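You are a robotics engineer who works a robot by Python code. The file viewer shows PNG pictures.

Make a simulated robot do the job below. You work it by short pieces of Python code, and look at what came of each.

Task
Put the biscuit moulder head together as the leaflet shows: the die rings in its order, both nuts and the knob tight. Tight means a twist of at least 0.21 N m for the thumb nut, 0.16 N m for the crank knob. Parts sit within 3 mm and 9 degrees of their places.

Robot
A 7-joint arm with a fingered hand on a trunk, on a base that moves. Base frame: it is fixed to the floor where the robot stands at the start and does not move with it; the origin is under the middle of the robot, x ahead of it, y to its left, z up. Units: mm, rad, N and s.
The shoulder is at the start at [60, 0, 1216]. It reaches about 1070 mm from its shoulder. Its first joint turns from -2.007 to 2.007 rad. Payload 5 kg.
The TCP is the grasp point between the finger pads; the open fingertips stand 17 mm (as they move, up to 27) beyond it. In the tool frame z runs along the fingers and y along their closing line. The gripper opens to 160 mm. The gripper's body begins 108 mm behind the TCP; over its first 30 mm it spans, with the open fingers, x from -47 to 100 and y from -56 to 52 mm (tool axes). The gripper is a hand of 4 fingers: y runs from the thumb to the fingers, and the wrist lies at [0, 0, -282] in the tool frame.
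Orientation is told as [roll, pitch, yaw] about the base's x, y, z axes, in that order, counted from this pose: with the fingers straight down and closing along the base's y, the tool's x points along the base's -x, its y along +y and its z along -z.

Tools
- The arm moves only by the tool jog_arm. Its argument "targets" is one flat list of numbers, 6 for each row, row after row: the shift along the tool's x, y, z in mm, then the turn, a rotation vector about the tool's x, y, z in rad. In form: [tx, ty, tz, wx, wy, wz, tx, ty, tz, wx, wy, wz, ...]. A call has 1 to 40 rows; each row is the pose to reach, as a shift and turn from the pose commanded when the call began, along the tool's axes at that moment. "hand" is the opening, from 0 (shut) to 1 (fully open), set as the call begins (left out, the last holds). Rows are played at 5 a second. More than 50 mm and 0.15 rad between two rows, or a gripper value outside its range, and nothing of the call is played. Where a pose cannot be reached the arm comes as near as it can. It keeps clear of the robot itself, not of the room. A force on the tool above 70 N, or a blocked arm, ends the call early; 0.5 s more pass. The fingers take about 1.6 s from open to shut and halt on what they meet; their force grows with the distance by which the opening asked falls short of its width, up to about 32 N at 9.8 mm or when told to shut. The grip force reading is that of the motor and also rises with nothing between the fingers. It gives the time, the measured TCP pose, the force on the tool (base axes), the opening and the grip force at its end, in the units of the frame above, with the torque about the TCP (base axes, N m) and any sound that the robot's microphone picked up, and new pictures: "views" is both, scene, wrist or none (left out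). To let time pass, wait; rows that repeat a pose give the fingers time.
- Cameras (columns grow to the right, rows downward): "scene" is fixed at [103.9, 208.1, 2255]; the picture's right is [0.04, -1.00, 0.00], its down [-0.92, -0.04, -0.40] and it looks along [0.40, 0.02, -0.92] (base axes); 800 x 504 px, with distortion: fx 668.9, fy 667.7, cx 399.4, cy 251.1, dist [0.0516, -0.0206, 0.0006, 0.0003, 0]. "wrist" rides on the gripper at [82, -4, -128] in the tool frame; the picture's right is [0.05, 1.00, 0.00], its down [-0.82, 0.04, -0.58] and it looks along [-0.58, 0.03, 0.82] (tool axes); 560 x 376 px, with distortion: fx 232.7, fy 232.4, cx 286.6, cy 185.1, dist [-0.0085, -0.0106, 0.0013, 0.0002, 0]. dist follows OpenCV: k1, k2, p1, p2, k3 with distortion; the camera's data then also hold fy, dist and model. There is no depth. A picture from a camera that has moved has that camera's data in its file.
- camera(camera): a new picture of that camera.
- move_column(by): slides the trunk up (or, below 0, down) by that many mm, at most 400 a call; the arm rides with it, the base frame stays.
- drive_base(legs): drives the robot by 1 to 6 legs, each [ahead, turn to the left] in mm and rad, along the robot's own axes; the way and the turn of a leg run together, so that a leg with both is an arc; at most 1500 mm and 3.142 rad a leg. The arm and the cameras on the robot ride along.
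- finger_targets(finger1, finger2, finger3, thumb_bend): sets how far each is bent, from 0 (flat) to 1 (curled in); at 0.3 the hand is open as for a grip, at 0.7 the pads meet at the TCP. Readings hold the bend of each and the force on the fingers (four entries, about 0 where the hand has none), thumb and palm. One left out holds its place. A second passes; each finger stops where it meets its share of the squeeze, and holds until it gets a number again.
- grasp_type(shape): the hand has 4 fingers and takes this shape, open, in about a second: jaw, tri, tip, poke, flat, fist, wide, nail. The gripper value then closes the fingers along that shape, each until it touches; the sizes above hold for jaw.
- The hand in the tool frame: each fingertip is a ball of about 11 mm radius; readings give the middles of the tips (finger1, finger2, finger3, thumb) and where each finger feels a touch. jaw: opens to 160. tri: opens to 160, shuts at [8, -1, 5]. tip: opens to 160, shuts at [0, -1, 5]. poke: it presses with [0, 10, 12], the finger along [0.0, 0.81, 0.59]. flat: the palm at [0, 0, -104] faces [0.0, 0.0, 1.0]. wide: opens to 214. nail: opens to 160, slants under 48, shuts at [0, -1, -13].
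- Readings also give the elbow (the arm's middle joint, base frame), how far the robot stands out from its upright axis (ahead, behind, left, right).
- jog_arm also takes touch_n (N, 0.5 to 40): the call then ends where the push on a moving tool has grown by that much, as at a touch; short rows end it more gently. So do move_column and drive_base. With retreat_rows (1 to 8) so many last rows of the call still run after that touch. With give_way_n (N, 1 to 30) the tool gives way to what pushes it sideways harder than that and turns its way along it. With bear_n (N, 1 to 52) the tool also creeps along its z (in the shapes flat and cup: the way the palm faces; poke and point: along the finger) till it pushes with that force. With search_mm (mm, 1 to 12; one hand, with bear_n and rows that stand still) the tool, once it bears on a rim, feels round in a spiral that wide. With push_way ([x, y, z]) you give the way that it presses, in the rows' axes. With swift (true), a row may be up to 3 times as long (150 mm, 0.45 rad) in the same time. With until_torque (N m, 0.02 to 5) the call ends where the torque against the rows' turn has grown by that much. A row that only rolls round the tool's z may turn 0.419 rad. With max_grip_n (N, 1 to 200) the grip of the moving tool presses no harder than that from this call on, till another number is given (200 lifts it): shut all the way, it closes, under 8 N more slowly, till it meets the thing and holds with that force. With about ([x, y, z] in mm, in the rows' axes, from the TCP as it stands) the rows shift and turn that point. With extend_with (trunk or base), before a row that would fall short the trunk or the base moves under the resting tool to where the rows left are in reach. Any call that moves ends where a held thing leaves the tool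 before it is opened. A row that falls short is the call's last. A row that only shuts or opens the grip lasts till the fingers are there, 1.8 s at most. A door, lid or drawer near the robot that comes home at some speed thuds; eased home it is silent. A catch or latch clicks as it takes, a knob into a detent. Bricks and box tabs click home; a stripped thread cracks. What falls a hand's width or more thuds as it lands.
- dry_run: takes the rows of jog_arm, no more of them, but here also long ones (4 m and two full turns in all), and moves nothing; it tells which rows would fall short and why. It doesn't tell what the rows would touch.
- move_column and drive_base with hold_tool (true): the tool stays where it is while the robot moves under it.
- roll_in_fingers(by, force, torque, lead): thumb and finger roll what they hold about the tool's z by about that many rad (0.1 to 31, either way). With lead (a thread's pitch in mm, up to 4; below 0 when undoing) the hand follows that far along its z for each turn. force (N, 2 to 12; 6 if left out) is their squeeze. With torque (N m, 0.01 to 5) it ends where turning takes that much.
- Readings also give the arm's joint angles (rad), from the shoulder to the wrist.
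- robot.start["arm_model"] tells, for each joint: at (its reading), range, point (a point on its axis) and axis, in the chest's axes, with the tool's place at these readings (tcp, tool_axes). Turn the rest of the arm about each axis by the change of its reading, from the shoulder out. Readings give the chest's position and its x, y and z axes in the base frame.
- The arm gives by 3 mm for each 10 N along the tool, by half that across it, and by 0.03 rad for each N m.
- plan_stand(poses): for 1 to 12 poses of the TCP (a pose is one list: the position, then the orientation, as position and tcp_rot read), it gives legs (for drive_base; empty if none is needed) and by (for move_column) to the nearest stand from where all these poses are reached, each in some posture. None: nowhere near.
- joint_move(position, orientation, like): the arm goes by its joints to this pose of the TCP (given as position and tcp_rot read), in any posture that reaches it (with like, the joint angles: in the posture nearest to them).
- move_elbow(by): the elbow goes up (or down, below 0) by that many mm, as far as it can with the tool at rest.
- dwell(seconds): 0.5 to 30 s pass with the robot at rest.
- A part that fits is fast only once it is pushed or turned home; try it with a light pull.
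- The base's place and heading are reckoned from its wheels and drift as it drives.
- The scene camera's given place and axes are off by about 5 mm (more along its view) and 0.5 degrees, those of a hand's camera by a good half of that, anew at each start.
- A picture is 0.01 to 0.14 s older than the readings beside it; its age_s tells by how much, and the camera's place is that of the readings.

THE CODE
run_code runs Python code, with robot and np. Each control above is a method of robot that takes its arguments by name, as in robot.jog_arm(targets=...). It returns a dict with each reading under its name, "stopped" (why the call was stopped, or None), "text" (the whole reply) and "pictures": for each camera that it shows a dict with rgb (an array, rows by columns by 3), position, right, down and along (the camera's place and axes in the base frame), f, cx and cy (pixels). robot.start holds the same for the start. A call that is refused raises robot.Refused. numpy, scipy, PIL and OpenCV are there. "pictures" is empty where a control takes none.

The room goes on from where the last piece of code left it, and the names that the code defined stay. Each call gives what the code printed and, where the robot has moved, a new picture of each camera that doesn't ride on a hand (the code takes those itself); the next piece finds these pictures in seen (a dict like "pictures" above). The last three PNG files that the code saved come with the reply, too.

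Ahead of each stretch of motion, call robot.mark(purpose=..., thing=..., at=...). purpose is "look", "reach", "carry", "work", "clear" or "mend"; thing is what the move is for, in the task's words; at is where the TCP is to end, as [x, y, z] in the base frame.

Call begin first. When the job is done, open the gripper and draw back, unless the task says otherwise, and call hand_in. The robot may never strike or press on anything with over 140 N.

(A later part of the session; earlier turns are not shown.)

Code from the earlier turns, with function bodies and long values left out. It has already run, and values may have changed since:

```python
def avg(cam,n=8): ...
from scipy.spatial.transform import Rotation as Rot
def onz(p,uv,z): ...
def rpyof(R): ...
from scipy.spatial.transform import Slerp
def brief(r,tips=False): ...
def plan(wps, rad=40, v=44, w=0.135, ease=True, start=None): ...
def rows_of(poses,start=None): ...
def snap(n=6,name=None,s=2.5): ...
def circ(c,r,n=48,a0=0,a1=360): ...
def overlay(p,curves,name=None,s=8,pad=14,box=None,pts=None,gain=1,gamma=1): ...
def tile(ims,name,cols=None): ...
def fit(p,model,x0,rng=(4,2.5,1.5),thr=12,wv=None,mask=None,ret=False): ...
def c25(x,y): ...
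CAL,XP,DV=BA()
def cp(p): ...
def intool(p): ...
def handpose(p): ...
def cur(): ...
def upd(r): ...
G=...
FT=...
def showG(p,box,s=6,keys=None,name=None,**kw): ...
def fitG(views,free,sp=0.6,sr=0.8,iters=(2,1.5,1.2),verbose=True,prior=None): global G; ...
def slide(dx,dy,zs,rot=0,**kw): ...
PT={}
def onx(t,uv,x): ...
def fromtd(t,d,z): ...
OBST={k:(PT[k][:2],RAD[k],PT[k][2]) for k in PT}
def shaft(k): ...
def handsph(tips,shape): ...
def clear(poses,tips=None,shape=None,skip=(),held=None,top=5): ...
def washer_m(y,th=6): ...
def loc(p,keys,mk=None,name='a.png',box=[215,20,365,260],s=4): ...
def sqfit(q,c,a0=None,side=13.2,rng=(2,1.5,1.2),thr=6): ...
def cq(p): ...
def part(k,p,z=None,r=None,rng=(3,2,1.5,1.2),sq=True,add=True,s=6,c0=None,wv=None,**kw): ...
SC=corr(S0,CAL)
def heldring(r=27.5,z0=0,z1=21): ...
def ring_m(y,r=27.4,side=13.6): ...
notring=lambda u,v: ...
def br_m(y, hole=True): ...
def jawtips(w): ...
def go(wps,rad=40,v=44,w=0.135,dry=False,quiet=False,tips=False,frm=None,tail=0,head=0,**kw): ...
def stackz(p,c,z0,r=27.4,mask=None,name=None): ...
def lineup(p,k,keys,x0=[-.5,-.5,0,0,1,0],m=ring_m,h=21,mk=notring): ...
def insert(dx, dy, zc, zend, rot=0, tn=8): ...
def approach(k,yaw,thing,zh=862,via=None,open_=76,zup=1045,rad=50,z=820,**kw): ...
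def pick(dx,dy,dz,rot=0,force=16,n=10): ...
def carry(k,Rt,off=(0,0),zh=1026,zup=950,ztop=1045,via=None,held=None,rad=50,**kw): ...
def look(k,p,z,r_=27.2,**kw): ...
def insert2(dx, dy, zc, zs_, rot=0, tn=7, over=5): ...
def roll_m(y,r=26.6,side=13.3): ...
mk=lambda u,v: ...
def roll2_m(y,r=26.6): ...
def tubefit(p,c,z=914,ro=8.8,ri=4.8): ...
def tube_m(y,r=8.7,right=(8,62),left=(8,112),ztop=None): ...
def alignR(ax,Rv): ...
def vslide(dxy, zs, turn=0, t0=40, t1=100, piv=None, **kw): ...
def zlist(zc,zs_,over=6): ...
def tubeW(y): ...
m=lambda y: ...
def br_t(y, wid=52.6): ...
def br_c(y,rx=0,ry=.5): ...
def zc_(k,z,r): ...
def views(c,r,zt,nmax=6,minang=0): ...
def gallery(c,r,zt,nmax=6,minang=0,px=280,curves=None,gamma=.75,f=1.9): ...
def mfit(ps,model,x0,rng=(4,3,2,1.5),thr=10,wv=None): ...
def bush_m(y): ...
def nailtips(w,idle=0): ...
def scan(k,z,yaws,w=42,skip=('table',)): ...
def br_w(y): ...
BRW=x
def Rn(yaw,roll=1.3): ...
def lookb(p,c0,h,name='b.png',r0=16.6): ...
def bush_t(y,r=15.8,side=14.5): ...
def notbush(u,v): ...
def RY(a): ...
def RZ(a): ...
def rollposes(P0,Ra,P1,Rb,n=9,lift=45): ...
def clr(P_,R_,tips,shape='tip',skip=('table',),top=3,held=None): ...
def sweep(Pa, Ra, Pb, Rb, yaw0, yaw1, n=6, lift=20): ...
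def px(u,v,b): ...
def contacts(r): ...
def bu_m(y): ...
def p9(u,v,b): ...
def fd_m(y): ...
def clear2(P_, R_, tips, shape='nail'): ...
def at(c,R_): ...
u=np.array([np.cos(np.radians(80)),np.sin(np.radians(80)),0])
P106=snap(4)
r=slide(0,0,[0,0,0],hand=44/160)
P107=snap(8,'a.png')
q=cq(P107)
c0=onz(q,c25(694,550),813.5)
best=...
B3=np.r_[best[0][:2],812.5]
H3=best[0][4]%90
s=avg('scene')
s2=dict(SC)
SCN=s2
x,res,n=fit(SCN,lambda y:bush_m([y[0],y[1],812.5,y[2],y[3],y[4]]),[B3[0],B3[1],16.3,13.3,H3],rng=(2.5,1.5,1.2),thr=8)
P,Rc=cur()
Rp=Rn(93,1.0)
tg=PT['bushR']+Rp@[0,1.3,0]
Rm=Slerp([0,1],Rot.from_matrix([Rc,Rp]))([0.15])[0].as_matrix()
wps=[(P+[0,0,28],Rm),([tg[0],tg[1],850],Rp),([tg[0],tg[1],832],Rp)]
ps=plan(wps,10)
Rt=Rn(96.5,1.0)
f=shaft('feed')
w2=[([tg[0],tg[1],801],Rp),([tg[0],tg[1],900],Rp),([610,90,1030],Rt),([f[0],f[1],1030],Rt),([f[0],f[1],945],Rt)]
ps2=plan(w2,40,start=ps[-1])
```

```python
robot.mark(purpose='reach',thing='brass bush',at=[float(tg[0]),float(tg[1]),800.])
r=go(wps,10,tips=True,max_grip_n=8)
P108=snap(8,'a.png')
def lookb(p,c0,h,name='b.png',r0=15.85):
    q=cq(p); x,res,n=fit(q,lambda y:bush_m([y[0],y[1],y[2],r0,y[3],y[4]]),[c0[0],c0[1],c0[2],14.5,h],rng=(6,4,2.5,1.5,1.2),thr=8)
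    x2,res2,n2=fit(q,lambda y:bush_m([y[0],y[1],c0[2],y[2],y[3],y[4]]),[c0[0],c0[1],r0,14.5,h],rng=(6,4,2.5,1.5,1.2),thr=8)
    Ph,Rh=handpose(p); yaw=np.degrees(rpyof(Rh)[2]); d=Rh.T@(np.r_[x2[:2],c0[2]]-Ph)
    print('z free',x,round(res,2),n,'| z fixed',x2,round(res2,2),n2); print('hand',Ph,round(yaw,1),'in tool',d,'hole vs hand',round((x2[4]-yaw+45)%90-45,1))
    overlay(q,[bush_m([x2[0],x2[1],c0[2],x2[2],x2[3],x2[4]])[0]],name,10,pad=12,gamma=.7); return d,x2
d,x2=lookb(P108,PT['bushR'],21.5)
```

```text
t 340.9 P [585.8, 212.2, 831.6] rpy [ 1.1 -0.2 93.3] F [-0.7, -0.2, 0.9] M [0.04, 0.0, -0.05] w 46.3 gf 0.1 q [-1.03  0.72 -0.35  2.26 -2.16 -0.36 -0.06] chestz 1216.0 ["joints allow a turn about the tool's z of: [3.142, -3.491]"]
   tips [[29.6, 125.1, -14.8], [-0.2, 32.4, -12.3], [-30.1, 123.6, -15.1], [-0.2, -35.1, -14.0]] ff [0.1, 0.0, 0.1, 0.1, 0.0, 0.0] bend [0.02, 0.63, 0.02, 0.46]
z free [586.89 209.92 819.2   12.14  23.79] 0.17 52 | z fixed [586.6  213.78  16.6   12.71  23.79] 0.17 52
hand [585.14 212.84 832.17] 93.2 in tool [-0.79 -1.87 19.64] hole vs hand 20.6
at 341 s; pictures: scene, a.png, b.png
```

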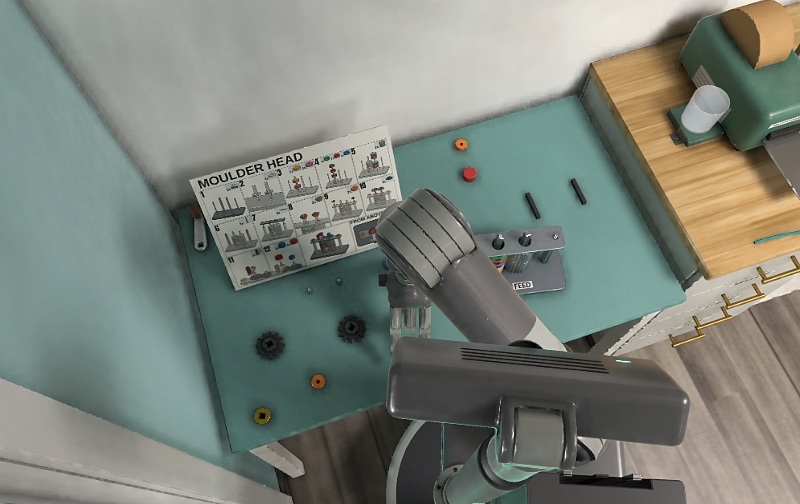

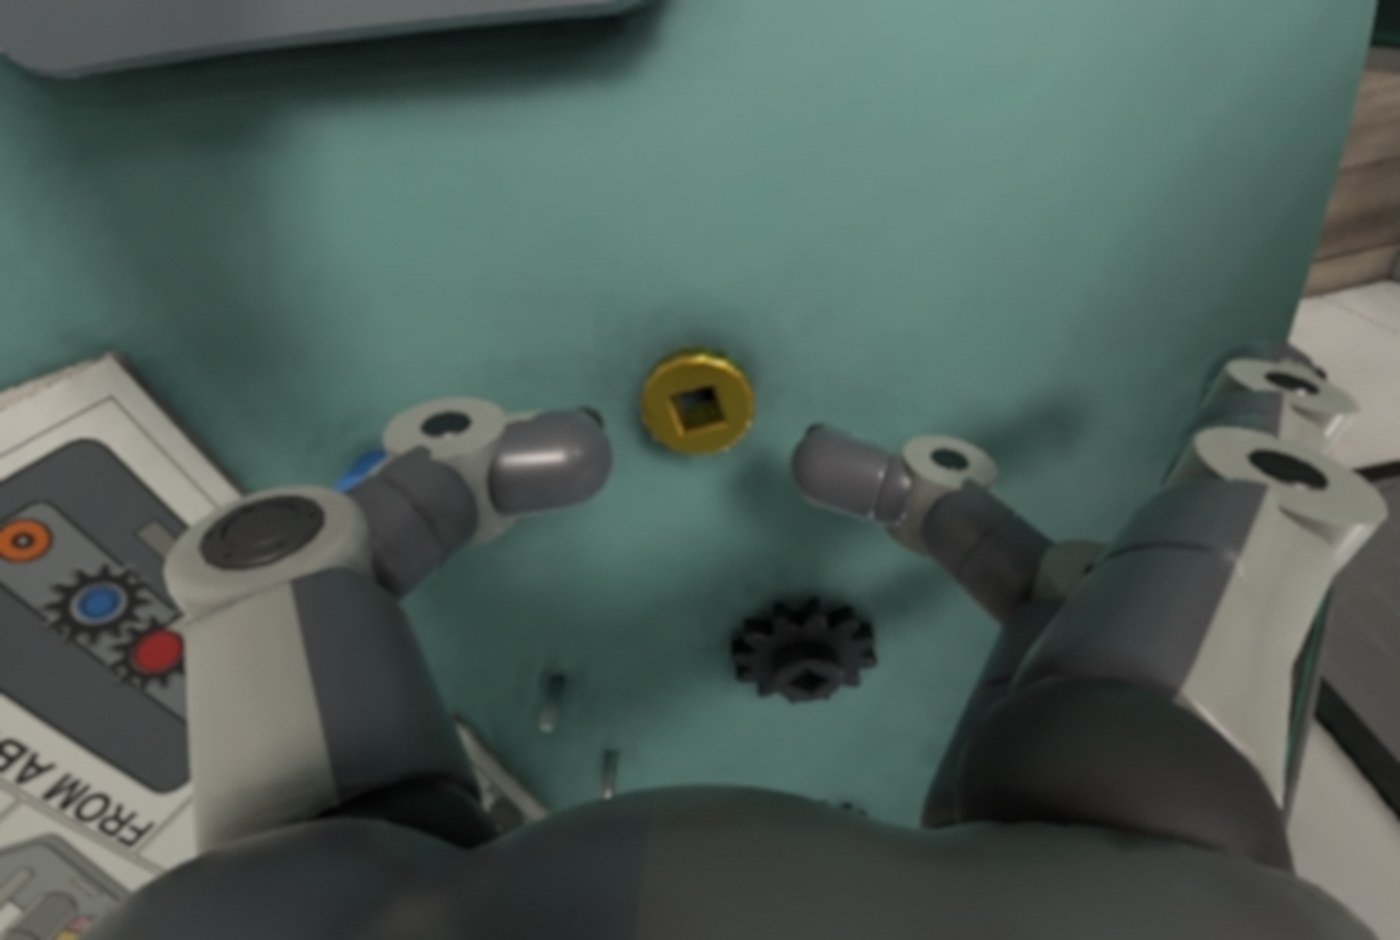

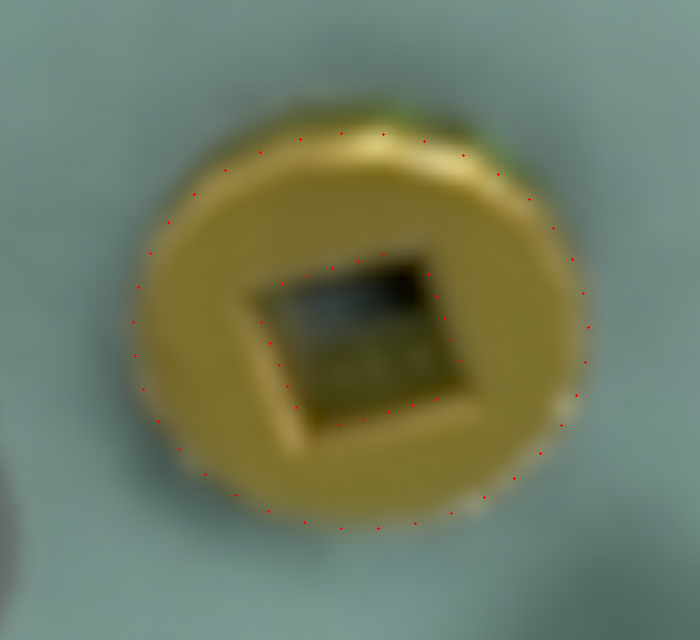

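```python
r=slide(-1,-.4,[6,12,17,21.5,25,27.5,29.5,31,32.3,33.6,35],touch_n=2.5); brief(r,True); contacts(r)
if r['position'][2]<802:
    r=slide(0,0,[0]*7,hand=0,max_grip_n=8); brief(r,True); contacts(r)
P109=snap(6)
robot.mark(purpose='carry',thing='brass bush',at=[float(f[0]),float(f[1]),945.])
r=slide(0,0,[-1,-3,-6,-10,-13,-14]); brief(r,True); contacts(r)
P110=snap(6)
tile([overlay(cp(p),[],None,8,box=[215,135,350,225],gamma=.6) for p in (P109,P110)],'b.png',1)
```

```text
t 343.8 P [585.3, 214.1, 800.1] rpy [ 1.  -0.2 93.3] F [1.1, 0.1, 2.7] M [0.0, -0.07, 0.0] w 42.8 gf 0.1 q [-0.96  0.8  -0.26  2.23 -2.11 -0.28 -0.16] chestz 1216.0 ['touch: [-, -, -, [0.3, -35.0, -2.1]]', "joints allow a turn about the tool's z of: [3.316, -3.491]", "stopped in row 11: the force on the tool changed by as much as was asked; the commanded pose now lies on the row's line, as far along as the tool got"]
   tips [[29.6, 125.1, -14.8], [-0.2, 32.4, -12.3], [-30.1, 123.6, -15.1], [-0.5, -34.7, -14.4]] ff [0.0, 0.1, 0.0, 0.0, 2.3, 0.0] bend [0.02, 0.63, 0.02, 0.5]
  finger 3 offset [  0.13  -0.74 -12.31] down deg 86 at [620.29 215.83 801.6 ]
t 346.5 P [581.0, 212.8, 801.3] rpy [ 2.5 -0.3 93.2] F [-3.4, 1.1, 6.1] M [-0.06, 0.76, -0.03] w 28.5 gf 7.7 q [-0.96  0.8  -0.27  2.23 -2.11 -0.32 -0.14] chestz 1216.0 ['mean force: [-1.46, 0.24, 3.27]', 'touch: [[29.5, 108.7, 5.5], [-1.3, 15.9, -12.1], [-30.2, 108.6, 5.0], [1.8, -18.0, -14.5]]', "joints allow a turn about the tool's z of: [3.316, -3.491]"]
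   tips [[29.9, 110.5, -4.9], [0.3, 23.4, -12.4], [-30.3, 110.3, -3.0], [0.2, -27.6, -13.8]] ff [3.4, 6.7, 3.5, 0.1, 6.7, 0.0] bend [0.15, 0.69, 0.15, 0.52]
  finger 0 offset [  1.32   0.53 -10.47] down deg 82 at [473.99 177.24 800.33]
  finger 1 offset [ 7.38  2.02 -0.61] down deg 5 at [565.59 213.17 814.08]
  finger 2 offset [ 1.36  0.02 -8.07] down deg 80 at [470.76 236.85 801.12]
  finger 3 offset [-9.46 -2.14  1.1 ] down deg -6 at [599.68 211.98 815.  ]
t 348.1 P [583.9, 214.0, 812.1] rpy [ 1.1 -0.2 93.2] F [-1.7, 0.1, 0.3] M [0.01, 0.04, 0.0] w 28.5 gf 8.1 q [-0.99  0.77 -0.29  2.25 -2.12 -0.31 -0.13] chestz 1215.9 ['touch: [-, [-0.9, 16.2, -11.8], [-30.3, 96.2, 14.1], [0.5, -17.7, -14.4]]', "joints allow a turn about the tool's z of: [3.316, -3.491]"]
   tips [[30.0, 99.3, 2.5], [0.3, 23.4, -12.4], [-30.2, 96.1, 3.8], [0.2, -27.6, -13.8]] ff [0.1, 6.6, 0.4, 0.0, 6.8, 0.0] bend [0.23, 0.69, 0.25, 0.52]
  finger 1 offset [ 7.11  1.6  -0.73] down deg 6 at [567.9  213.98 824.21]
  finger 2 offset [ -0.3    0.11 -10.3 ] down deg 88 at [485.92 238.97 799.92]
  finger 3 offset [-9.86 -0.85  0.79] down deg -5 at [601.87 214.45 826.16]
at 348 s; pictures: scene, b.png
```

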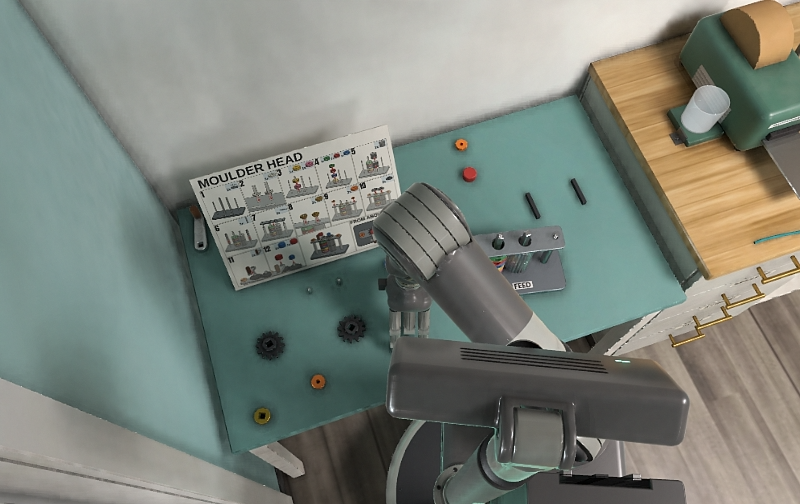

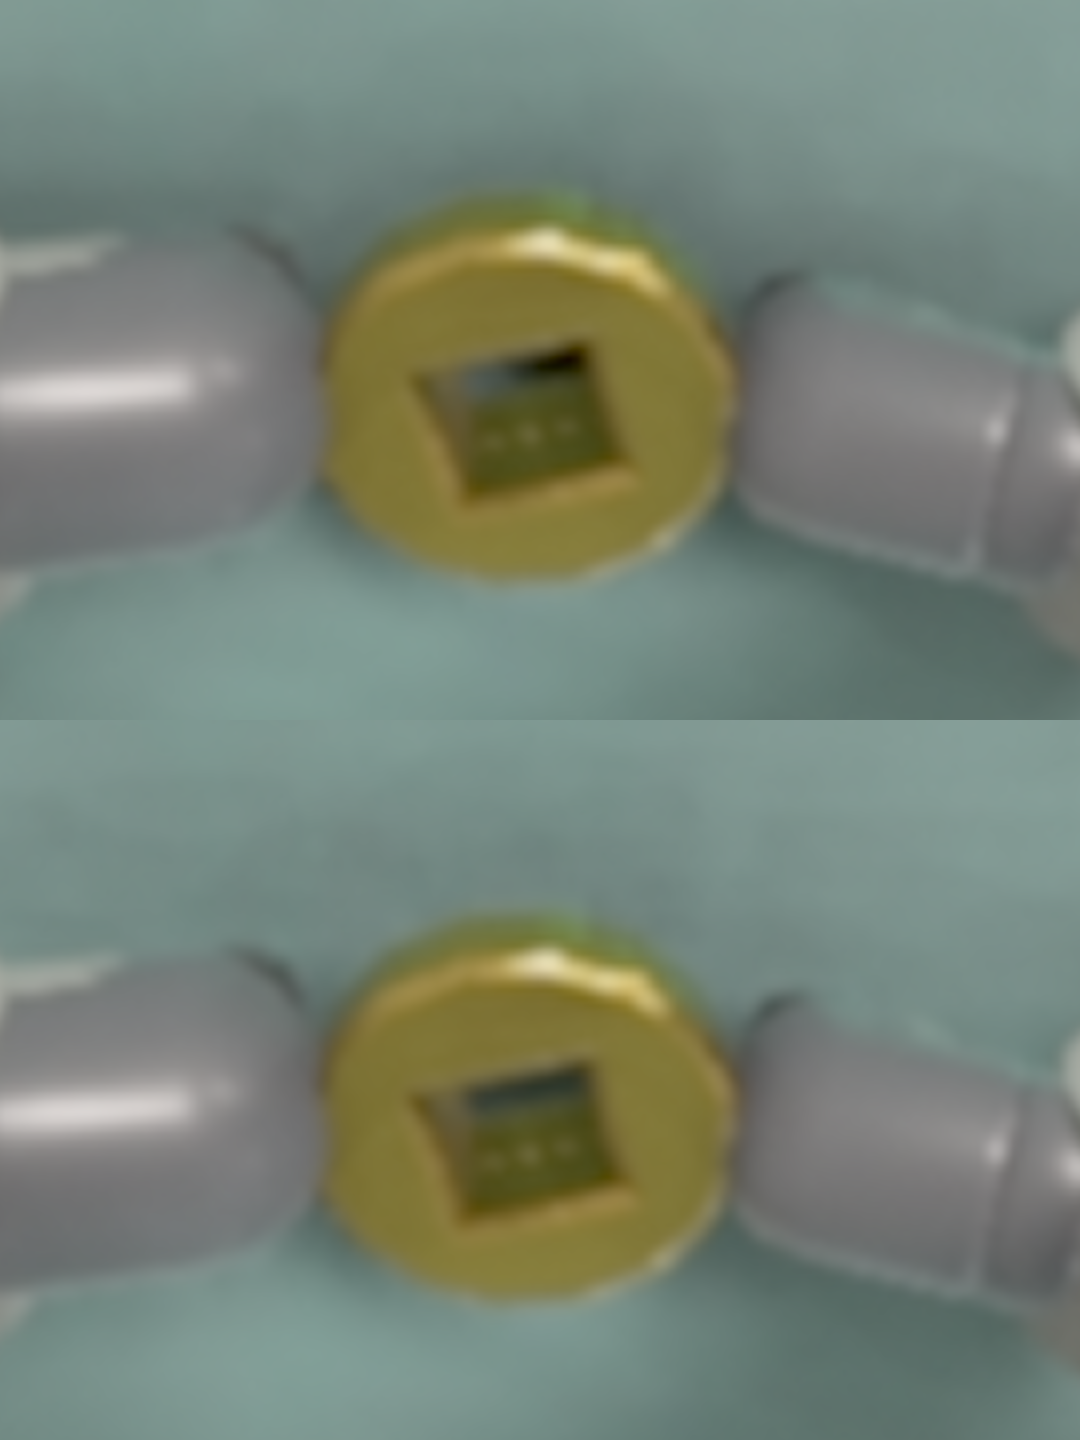

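```python
def bush_t(y,r=15.85,side=14.4): return ring_m(y,r,side)
def bush_f(y,z=-12.8,rx=0,ry=0): return bush_t([y[0],y[1],z,rx,ry,y[2]])
cq(P110); t=intool(P110); xa=fit(t,bush_t,[0,-1,-12.8,0,0,-20.6],rng=(3,2,1.5,1.2),thr=8); print(xa)
xb=fit(t,bush_f,[0,-1,-20.6],rng=(3,2,1.5,1.2),thr=8); print(xb); xb=xb[0]
print('feed square',G['phi']+G['aF'])
OBST.pop('bushR',None); SF=G['phi']+14
heldb=np.array([[11*np.cos(a),11*np.sin(a),z,5] for a in np.radians(np.arange(0,360,45)) for z in (-10,-4)])
P,Rc=cur(); Rt=Rn(SF+90+xb[2],1.0); tg=shaft('feed')-Rt@[xb[0],xb[1],0]
wps=[([P[0],P[1],900],Rc),([615,85,1030],Rt),([tg[0],tg[1],1030],Rt),([tg[0],tg[1],996],Rt)]
ps=plan(wps,50,v=34); print(len(ps),clear(ps,held=heldb,skip=('table',),top=5))
r=go(wps,50,v=34,tips=True); contacts(r)
P111=snap(8,'a.png')
```

```text
(array([  0.49,   0.32, -13.73,   2.38,   2.67, -15.7 ]), np.float64(0.2728550872792256), np.int64(63))
(array([ -0.06,   0.25, -20.24]), np.float64(0.432150225969377), np.int64(54))
feed square 22.464666318958074
15 [('feed', (9.1, 14, 43)), ('die', (30.1, 12, 39)), ('pL', (44.5, 6, 26)), ('B8', (46.7, 6, 26)), ('cap', (48.4, 0, 26))]
t 351.5 P [702.9, -29.0, 996.8] rpy [ 0.9  0.  93.9] F [0.5, -0.2, -1.1] M [-0.03, 0.03, -0.02] w 28.4 gf 7.3 q [-0.8   0.43 -0.87  2.22 -2.42 -0.83 -0.26] chestz 1216.0 ['touch: [-, [-1.4, 15.9, -11.7], -, [0.9, -18.2, -14.1]]', "joints allow a turn about the tool's z of: [3.491, -2.967]"]
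   tips [[30.0, 99.3, 2.5], [0.3, 23.4, -12.4], [-30.0, 94.6, 5.0], [0.2, -27.6, -13.8]] ff [0.0, 6.5, 0.0, 0.0, 6.6, 0.0] bend [0.23, 0.69, 0.26, 0.52]
  finger 1 offset [ 7.35  2.21 -0.82] down deg 6 at [ 687.13  -28.67 1008.75]
  finger 3 offset [-9.32 -1.34  0.45] down deg -3 at [ 721.34  -28.64 1010.61]
at 351 s; pictures: scene, a.png
```

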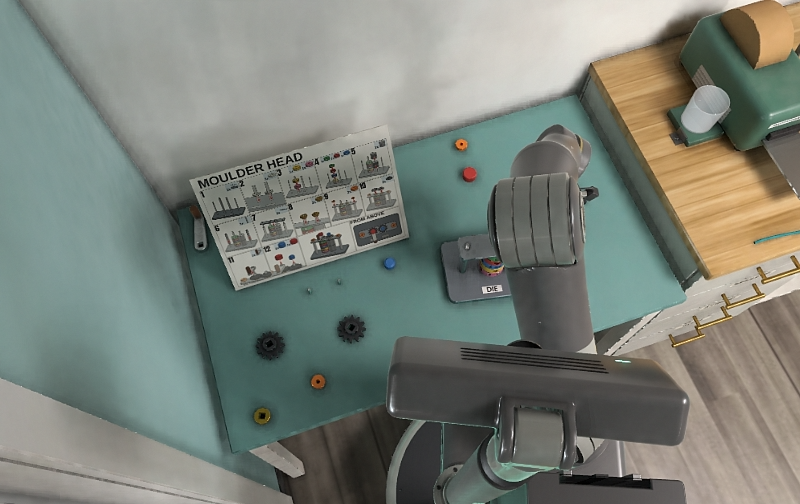

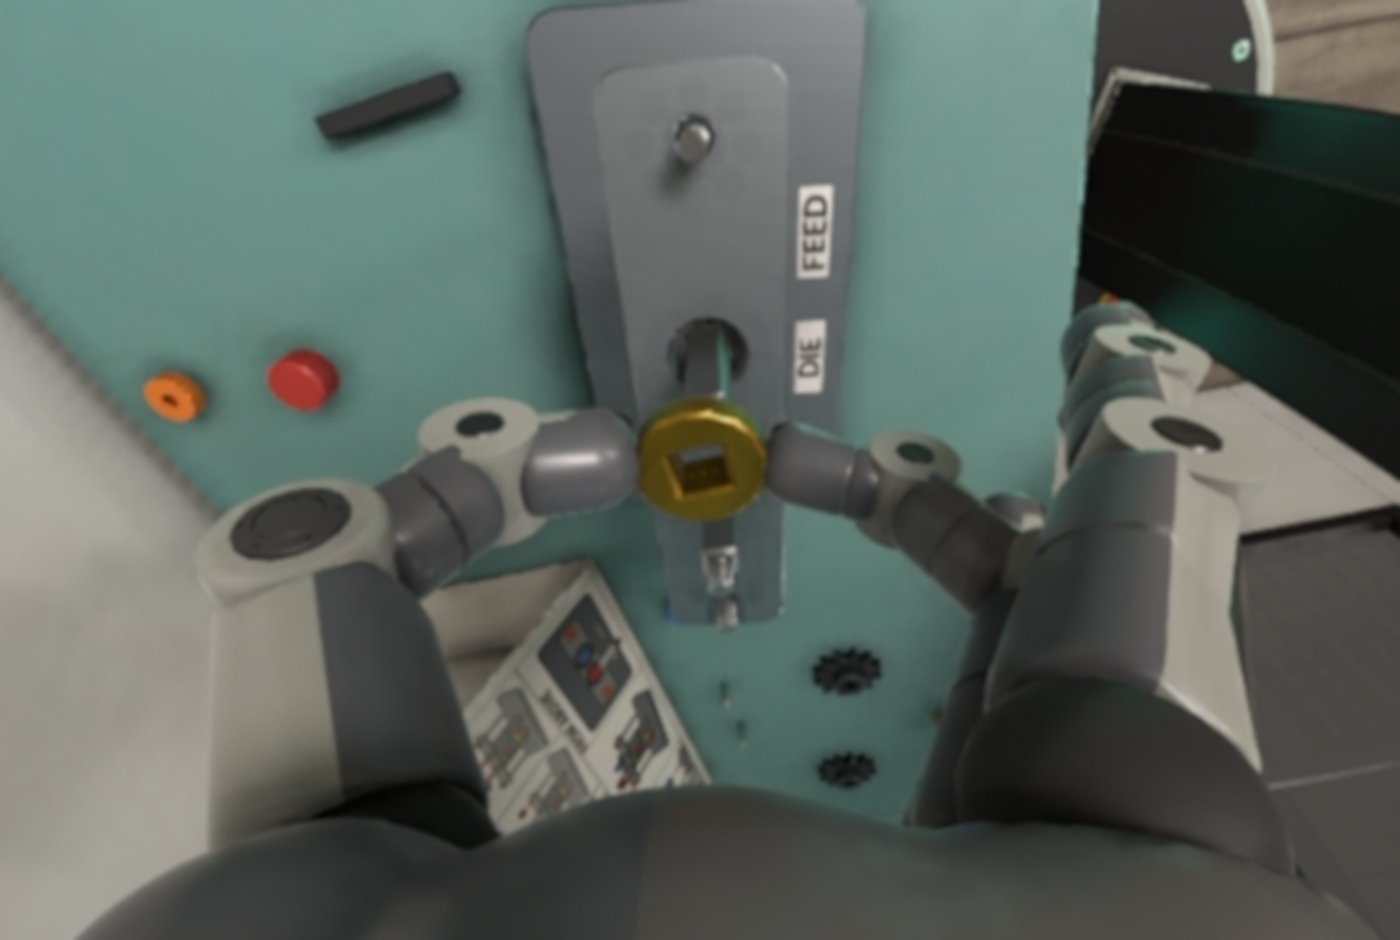

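```python
def bridge_ft(g,q):
    X,T=br_w([BRW[0],BRW[1],BRW[2],BRW[3],0]); return X[:84],T[:84]
FT['bridge']=bridge_ft
def notb(u,v): return (np.hypot((u-281)/29,(v-184)/28)>1)&((v<155)|(abs(u-287)<24))
def lineb(p,k,keys,m,x0,mk=notb,zb=0,h=15,rb=12):
    fitG([(p,keys,mk)],[],sp=1.5,sr=1.5,iters=(4,2.5,1.5,1.2)); Ph,Rh=handpose(p)
    t=intool(p); x,res,n=fit(t,m,x0,rng=(3,2,1.5,1.2),thr=8); print('in hand',x,round(res,2),n)
    tile([overlay(t,[m(x)[0]],None,8,pad=14,gamma=.7),showG(p,[205,10,355,260],3.6,keys=keys+['Ftop','Dtop'])],'b.png')
    d=Rh.T@(shaft(k)-Ph); print('hand',Ph,np.degrees(rpyof(Rh)),'shaft top in tool',d); return x,d
x,d=lineb(P111,'feed',['lDIE','lFEED','PRtop','Fsil','stud','bridge'],bush_t,[.3,.2,-13.3,0,0,-18])
print(fit(intool(P111),bush_f,[0,0,-18],rng=(3,2,1.5,1.2),thr=8))
```

```text
{}
dv [-1.07 -1.05 -0.11  4.14 -3.32 -0.87] sd [0.37 0.29 0.25]
[('lDIE', 21, 0.6), ('lFEED', 28, 0.4), ('PRtop', 7, 1.4), ('Fsil', 4, 1.4), ('stud', 14, 0.6), ('bridge', 31, 0.7)]
in hand [ -4.    -0.43  -7.66   1.68  -2.   -14.1 ] 0.21 60
hand [701.38 -29.26 997.12] [ 0.66 -0.25 93.87] shaft top in tool [-1.36  0.95 15.85]
(array([ -0.53,  -0.28, -15.26]), np.float64(0.42227331761539055), np.int64(59))
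at 351 s; pictures: b.png
```

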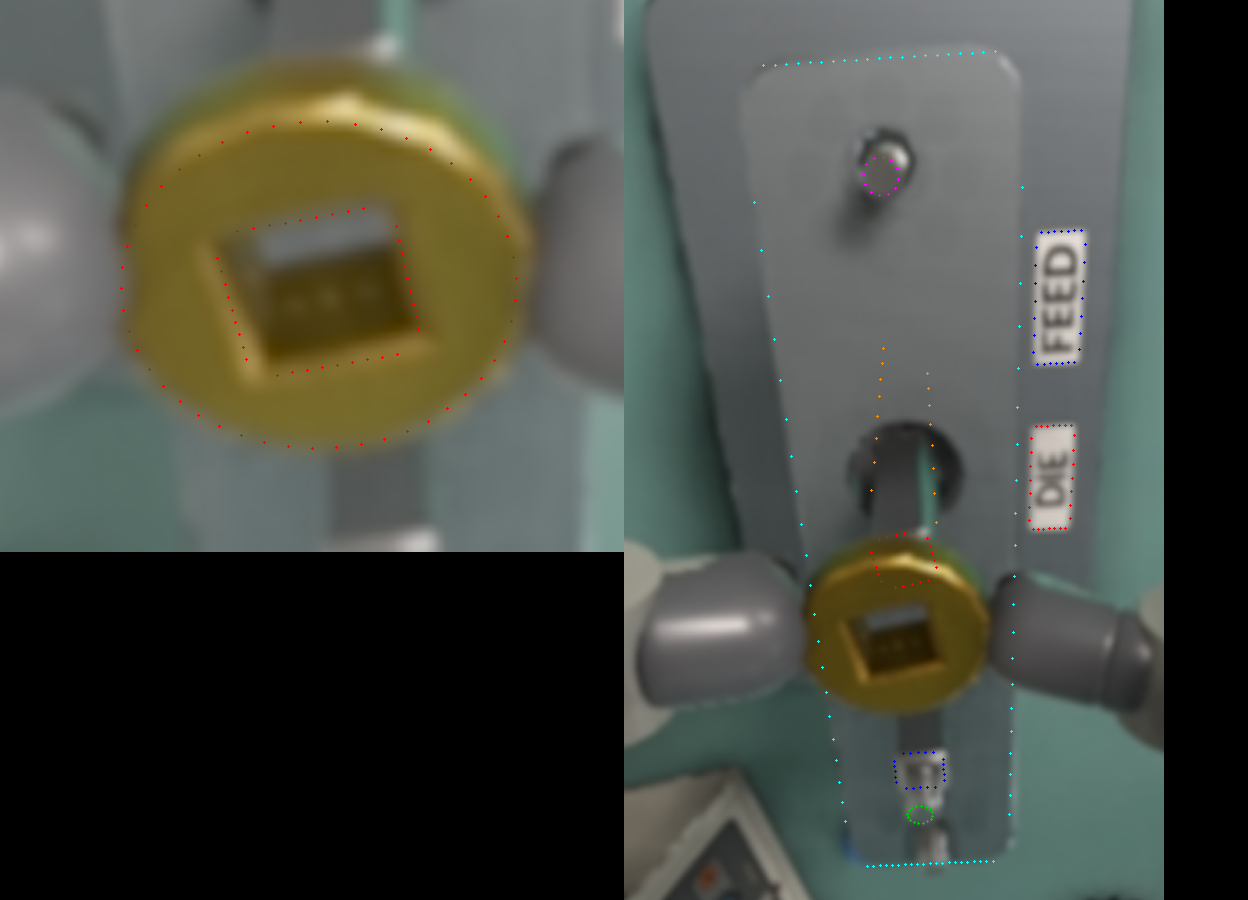

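```python
P,Rc=cur(); d=Rc@[-.9,1.35,0]
r=vslide(d[:2],[2,5.5,9,11.5,13.5,15.5,17.5,20,24,29,34,39,43.5,47,49.5,51.5,53.5,55],turn=4.5,t0=0,t1=8,touch_n=4); brief(r,True); contacts(r)
P112=snap(8,'a.png')
```

```text
t 355.6 P [700.2, -27.9, 944.8] rpy [ 0.9  0.1 98.4] F [0.1, -0.5, 0.4] M [0.01, -0.04, -0.02] w 28.5 gf 7.7 q [-0.69  0.53 -0.73  2.25 -2.33 -0.7  -0.49] chestz 1215.9 ['touch: [-, [-1.2, 16.1, -11.8], -, [0.7, -19.3, -10.3]]', "joints allow a turn about the tool's z of: [3.665, -2.793]", "stopped in row 18: the force on the tool changed by as much as was asked; the commanded pose now lies on the row's line, as far along as the tool got"]
   tips [[30.0, 99.3, 2.5], [0.3, 23.4, -12.4], [-30.4, 94.4, 4.7], [0.2, -27.6, -13.8]] ff [0.0, 7.7, 0.0, 0.1, 8.4, 0.0] bend [0.23, 0.69, 0.27, 0.53]
  finger 1 offset [ 6.99  2.55 -0.71] down deg 5 at [684.27 -29.02 956.84]
  finger 3 offset [-8.19 -1.71 -3.37] down deg 22 at [719.55 -25.75 954.81]
at 356 s; pictures: scene, a.png
```

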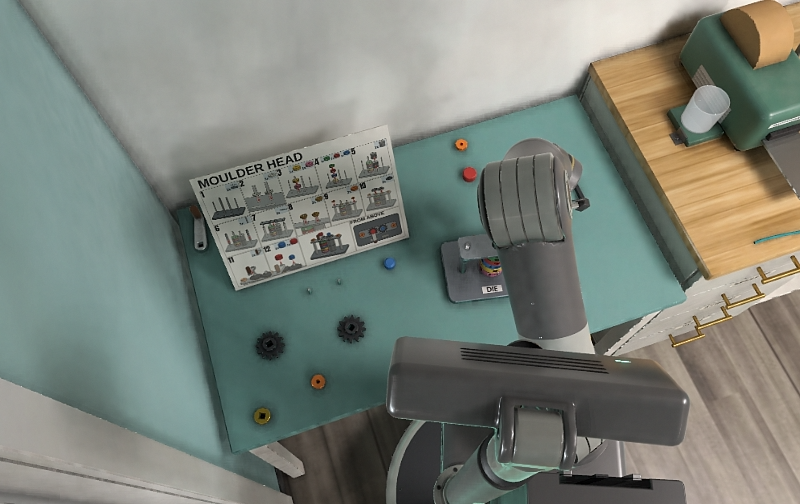

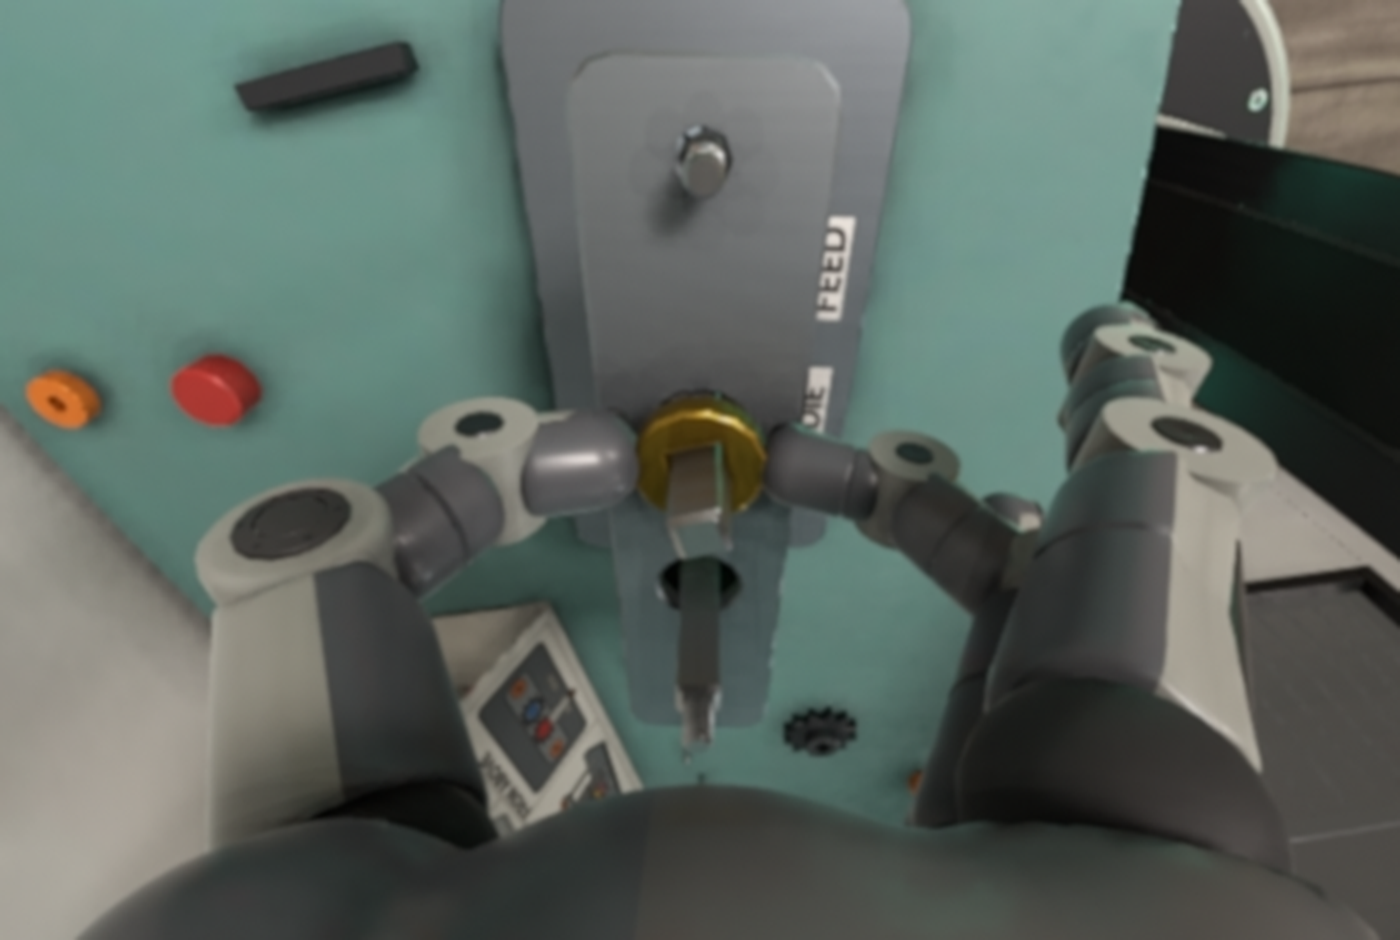

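```python
robot.mark(purpose='clear',thing='brass bush',at=[700.,-28.,1000.])
r=slide(0,0,[-.7,-.7,-.7],hand=43/160); brief(r,True)
P113=snap(8,'a.png'); cq(P113); t=intool(P113)
cv=[circ([-.5,0,z],16.3,40)[0] for z in (-12.5,-4.5)]
tile([overlay(intool(p),cv,None,8,box=[225,135,340,225],gamma=.7) for p in (P112,P113)],'b.png',2)
```

```text
t 357.4 P [699.0, -27.9, 945.1] rpy [ 0.9  0.1 98.4] F [-0.3, 0.2, 0.1] M [0.02, -0.02, -0.01] w 41.4 gf 0.1 q [-0.69  0.52 -0.74  2.24 -2.33 -0.7  -0.48] chestz 1216.0 ['mean force: [-0.19, 0.39, -0.1]', "joints allow a turn about the tool's z of: [3.665, -2.793]"]
   tips [[30.1, 122.0, -12.3], [-0.2, 32.3, -11.7], [-29.6, 123.3, -13.3], [-0.1, -33.9, -14.2]] ff [0.1, 0.0, 0.0, 0.1, 0.0, 0.1] bend [0.03, 0.64, 0.02, 0.5]
at 357 s; pictures: scene, a.png, b.png
```

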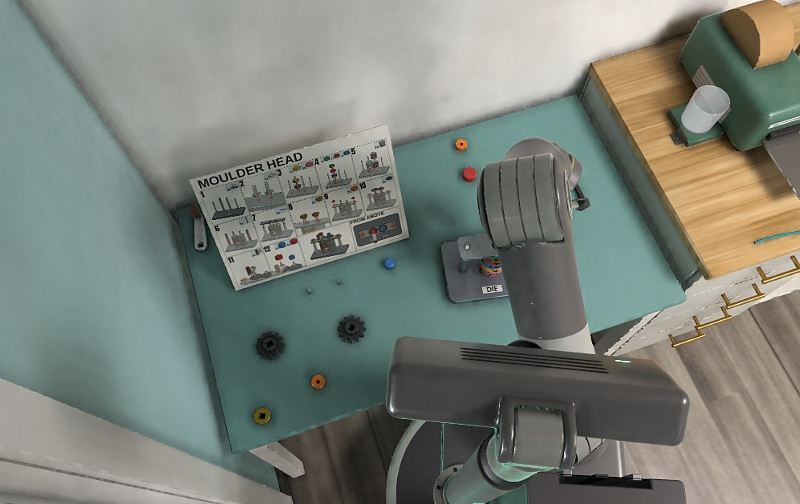

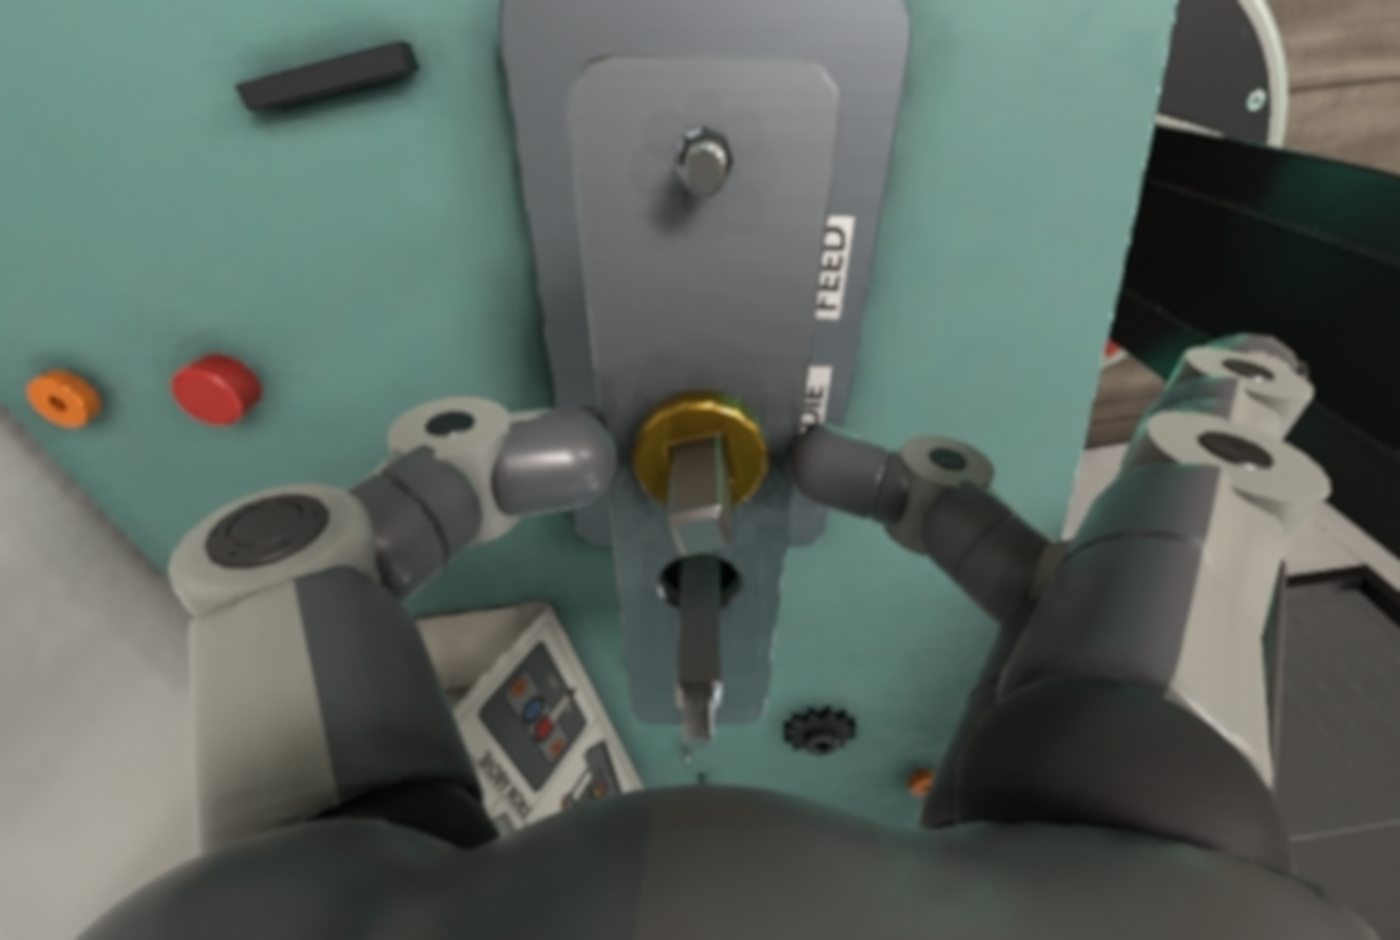

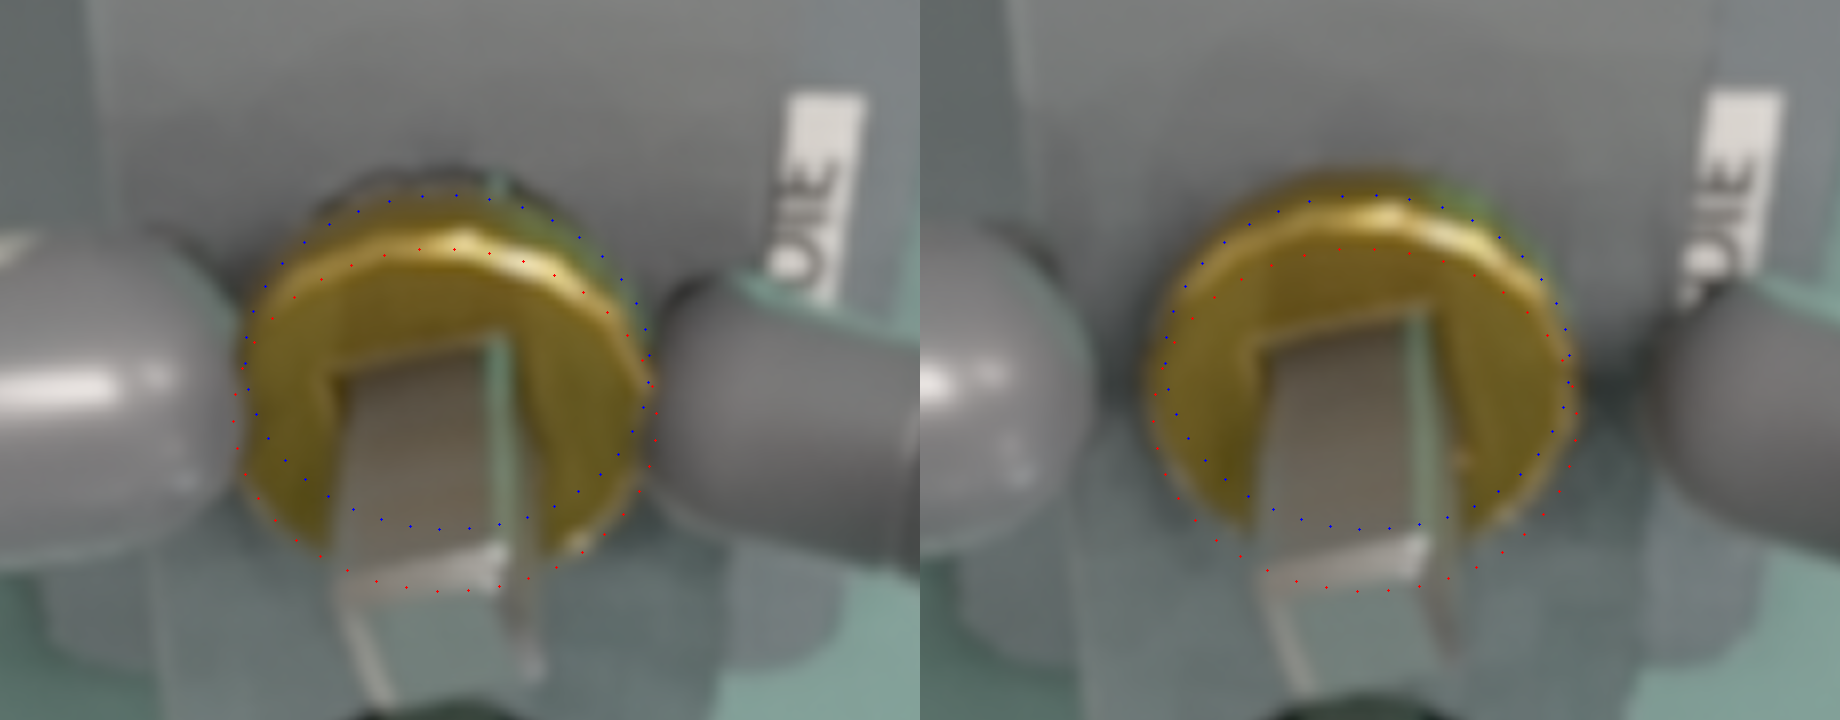

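```python
keys=['lFEED','PRtop','Ftop','Ftop2','stud','bridge']
for p in (P112,P113):
    fitG([(p,keys,lambda u,v:(v<158)|((abs(u-280)<42)&(v>200)))],[],sp=1.5,sr=1.5,iters=(3,2,1.5,1.2),verbose=False); q=cp(p); print(handpose(p)[0],DV[id(p)])
    c=shaft('feed')
    for r_ in (16.3,16.7):
        x,res,n=fit(q,lambda y:circ([c[0]+y[1],c[1],y[0]],r_,48),[953,0],rng=(3,2,1.5),thr=8,mask=lambda X:abs(X[:,0]-c[0])>7); print(r_,x,res,n)
cv=[circ([c[0],c[1],z],16.6,60)[0] for z in (942.1,949.1,953)]+[FT[k](G,q)[0] for k in ('Ftop','bridge')]
overlay(q,cv,'b.png',11,box=[230,140,335,245],gamma=.7);
```

```text
[699.71 -27.65 943.97] [ 0.52 -1.37  1.38  2.38 -0.02  0.46]
16.3 [955.37   0.42] 0.21656725768878646 28
16.7 [955.9    0.11] 0.44253573213343267 29
[699.78 -27.91 945.32] [-0.01 -2.15  0.49  1.13 -0.19  0.2 ]
16.3 [954.     1.08] 0.40046772152968413 28
16.7 [953.44   0.4 ] 0.4263946386097309 30
at 357 s; pictures: b.png
```

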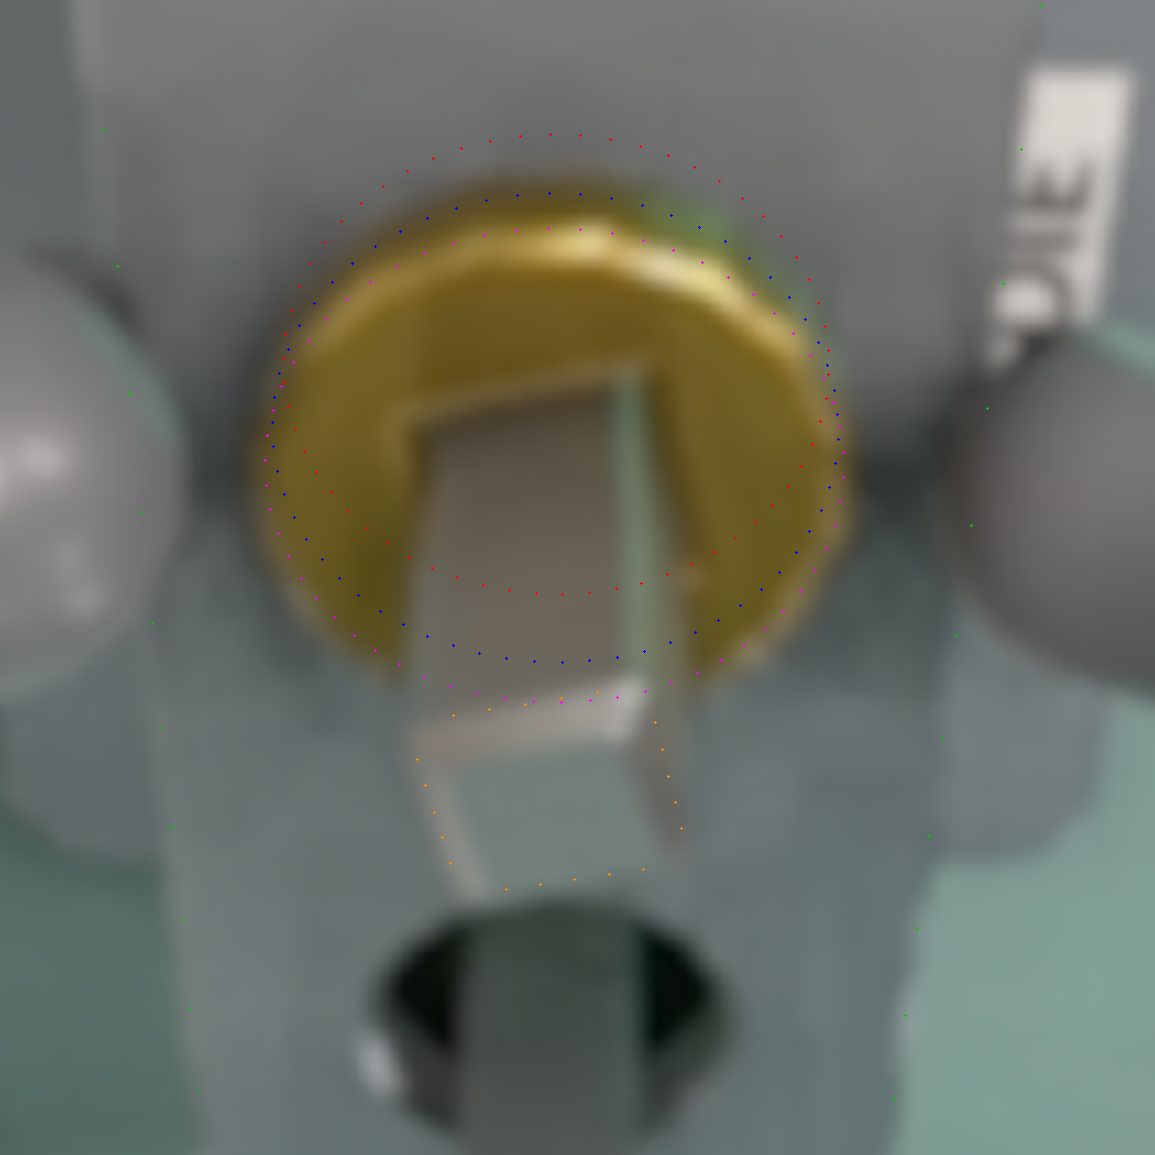

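```python
robot.mark(purpose='work',thing='brass bush',at=[700.,-28.,952.])
r=slide(0,1.6,[-6,-12,-15]); brief(r)
r=slide(0,0,[0,0,1],hand=19/160); brief(r,True)
r=vslide([0,0],[1.5,3,4.5,6,7.5,9,10.5,12,13.5,15],touch_n=14); brief(r,True); contacts(r)
P114=snap(8,'a.png')
```

```text
t 358.4 P [699.4, -27.7, 961.0] rpy [ 0.9  0.1 98.4] F [-0.9, 0.4, 0.2] M [0.03, 0.02, -0.01] w 41.4 gf 0.1 q [-0.72  0.49 -0.77  2.24 -2.36 -0.74 -0.44] chestz 1216.0 ["joints allow a turn about the tool's z of: [3.665, -2.967]"]
t 360.5 P [699.8, -27.5, 960.9] rpy [ 0.9  0.1 98.4] F [0.1, -0.8, -0.2] M [0.0, 0.01, -0.02] w 19.2 gf 0.1 q [-0.72  0.49 -0.77  2.24 -2.36 -0.73 -0.44] chestz 1216.0 ["joints allow a turn about the tool's z of: [3.665, -2.967]"]
   tips [[30.6, 122.3, -12.7], [-0.2, 19.8, -11.9], [-29.6, 123.3, -13.3], [0.1, -21.9, -14.1]] ff [0.0, 0.0, 0.1, 0.0, 0.1, 0.0] bend [0.02, 0.71, 0.02, 0.55]
t 363.2 P [701.7, -27.3, 951.0] rpy [ 0.9  0.1 98.4] F [-0.3, 0.5, 1.8] M [-0.01, -0.07, -0.01] w 16.2 gf 7.2 q [-0.7   0.52 -0.75  2.24 -2.34 -0.71 -0.47] chestz 1215.8 ['touch: [-, [-2.9, 7.8, -14.0], -, [1.0, -14.4, -4.3]]', "joints allow a turn about the tool's z of: [3.665, -2.793]", "stopped in row 10: the force on the tool changed by as much as was asked; the commanded pose now lies on the row's line, as far along as the tool got"]
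   tips [[29.9, 117.6, -9.1], [-0.1, 16.5, -14.6], [-30.1, 116.1, -6.6], [0.3, -18.8, -14.7]] ff [0.0, 1.7, 0.0, 0.0, 2.1, 0.0] bend [0.06, 0.73, 0.08, 0.57]
  finger 1 offset [ 8.19  4.04 -0.73] down deg 5 at [693.77 -25.52 965.11]
  finger 3 offset [ -4.4   -1.37 -10.33] down deg 66 at [716.15 -26.18 955.08]
at 363 s; pictures: scene, a.png
```

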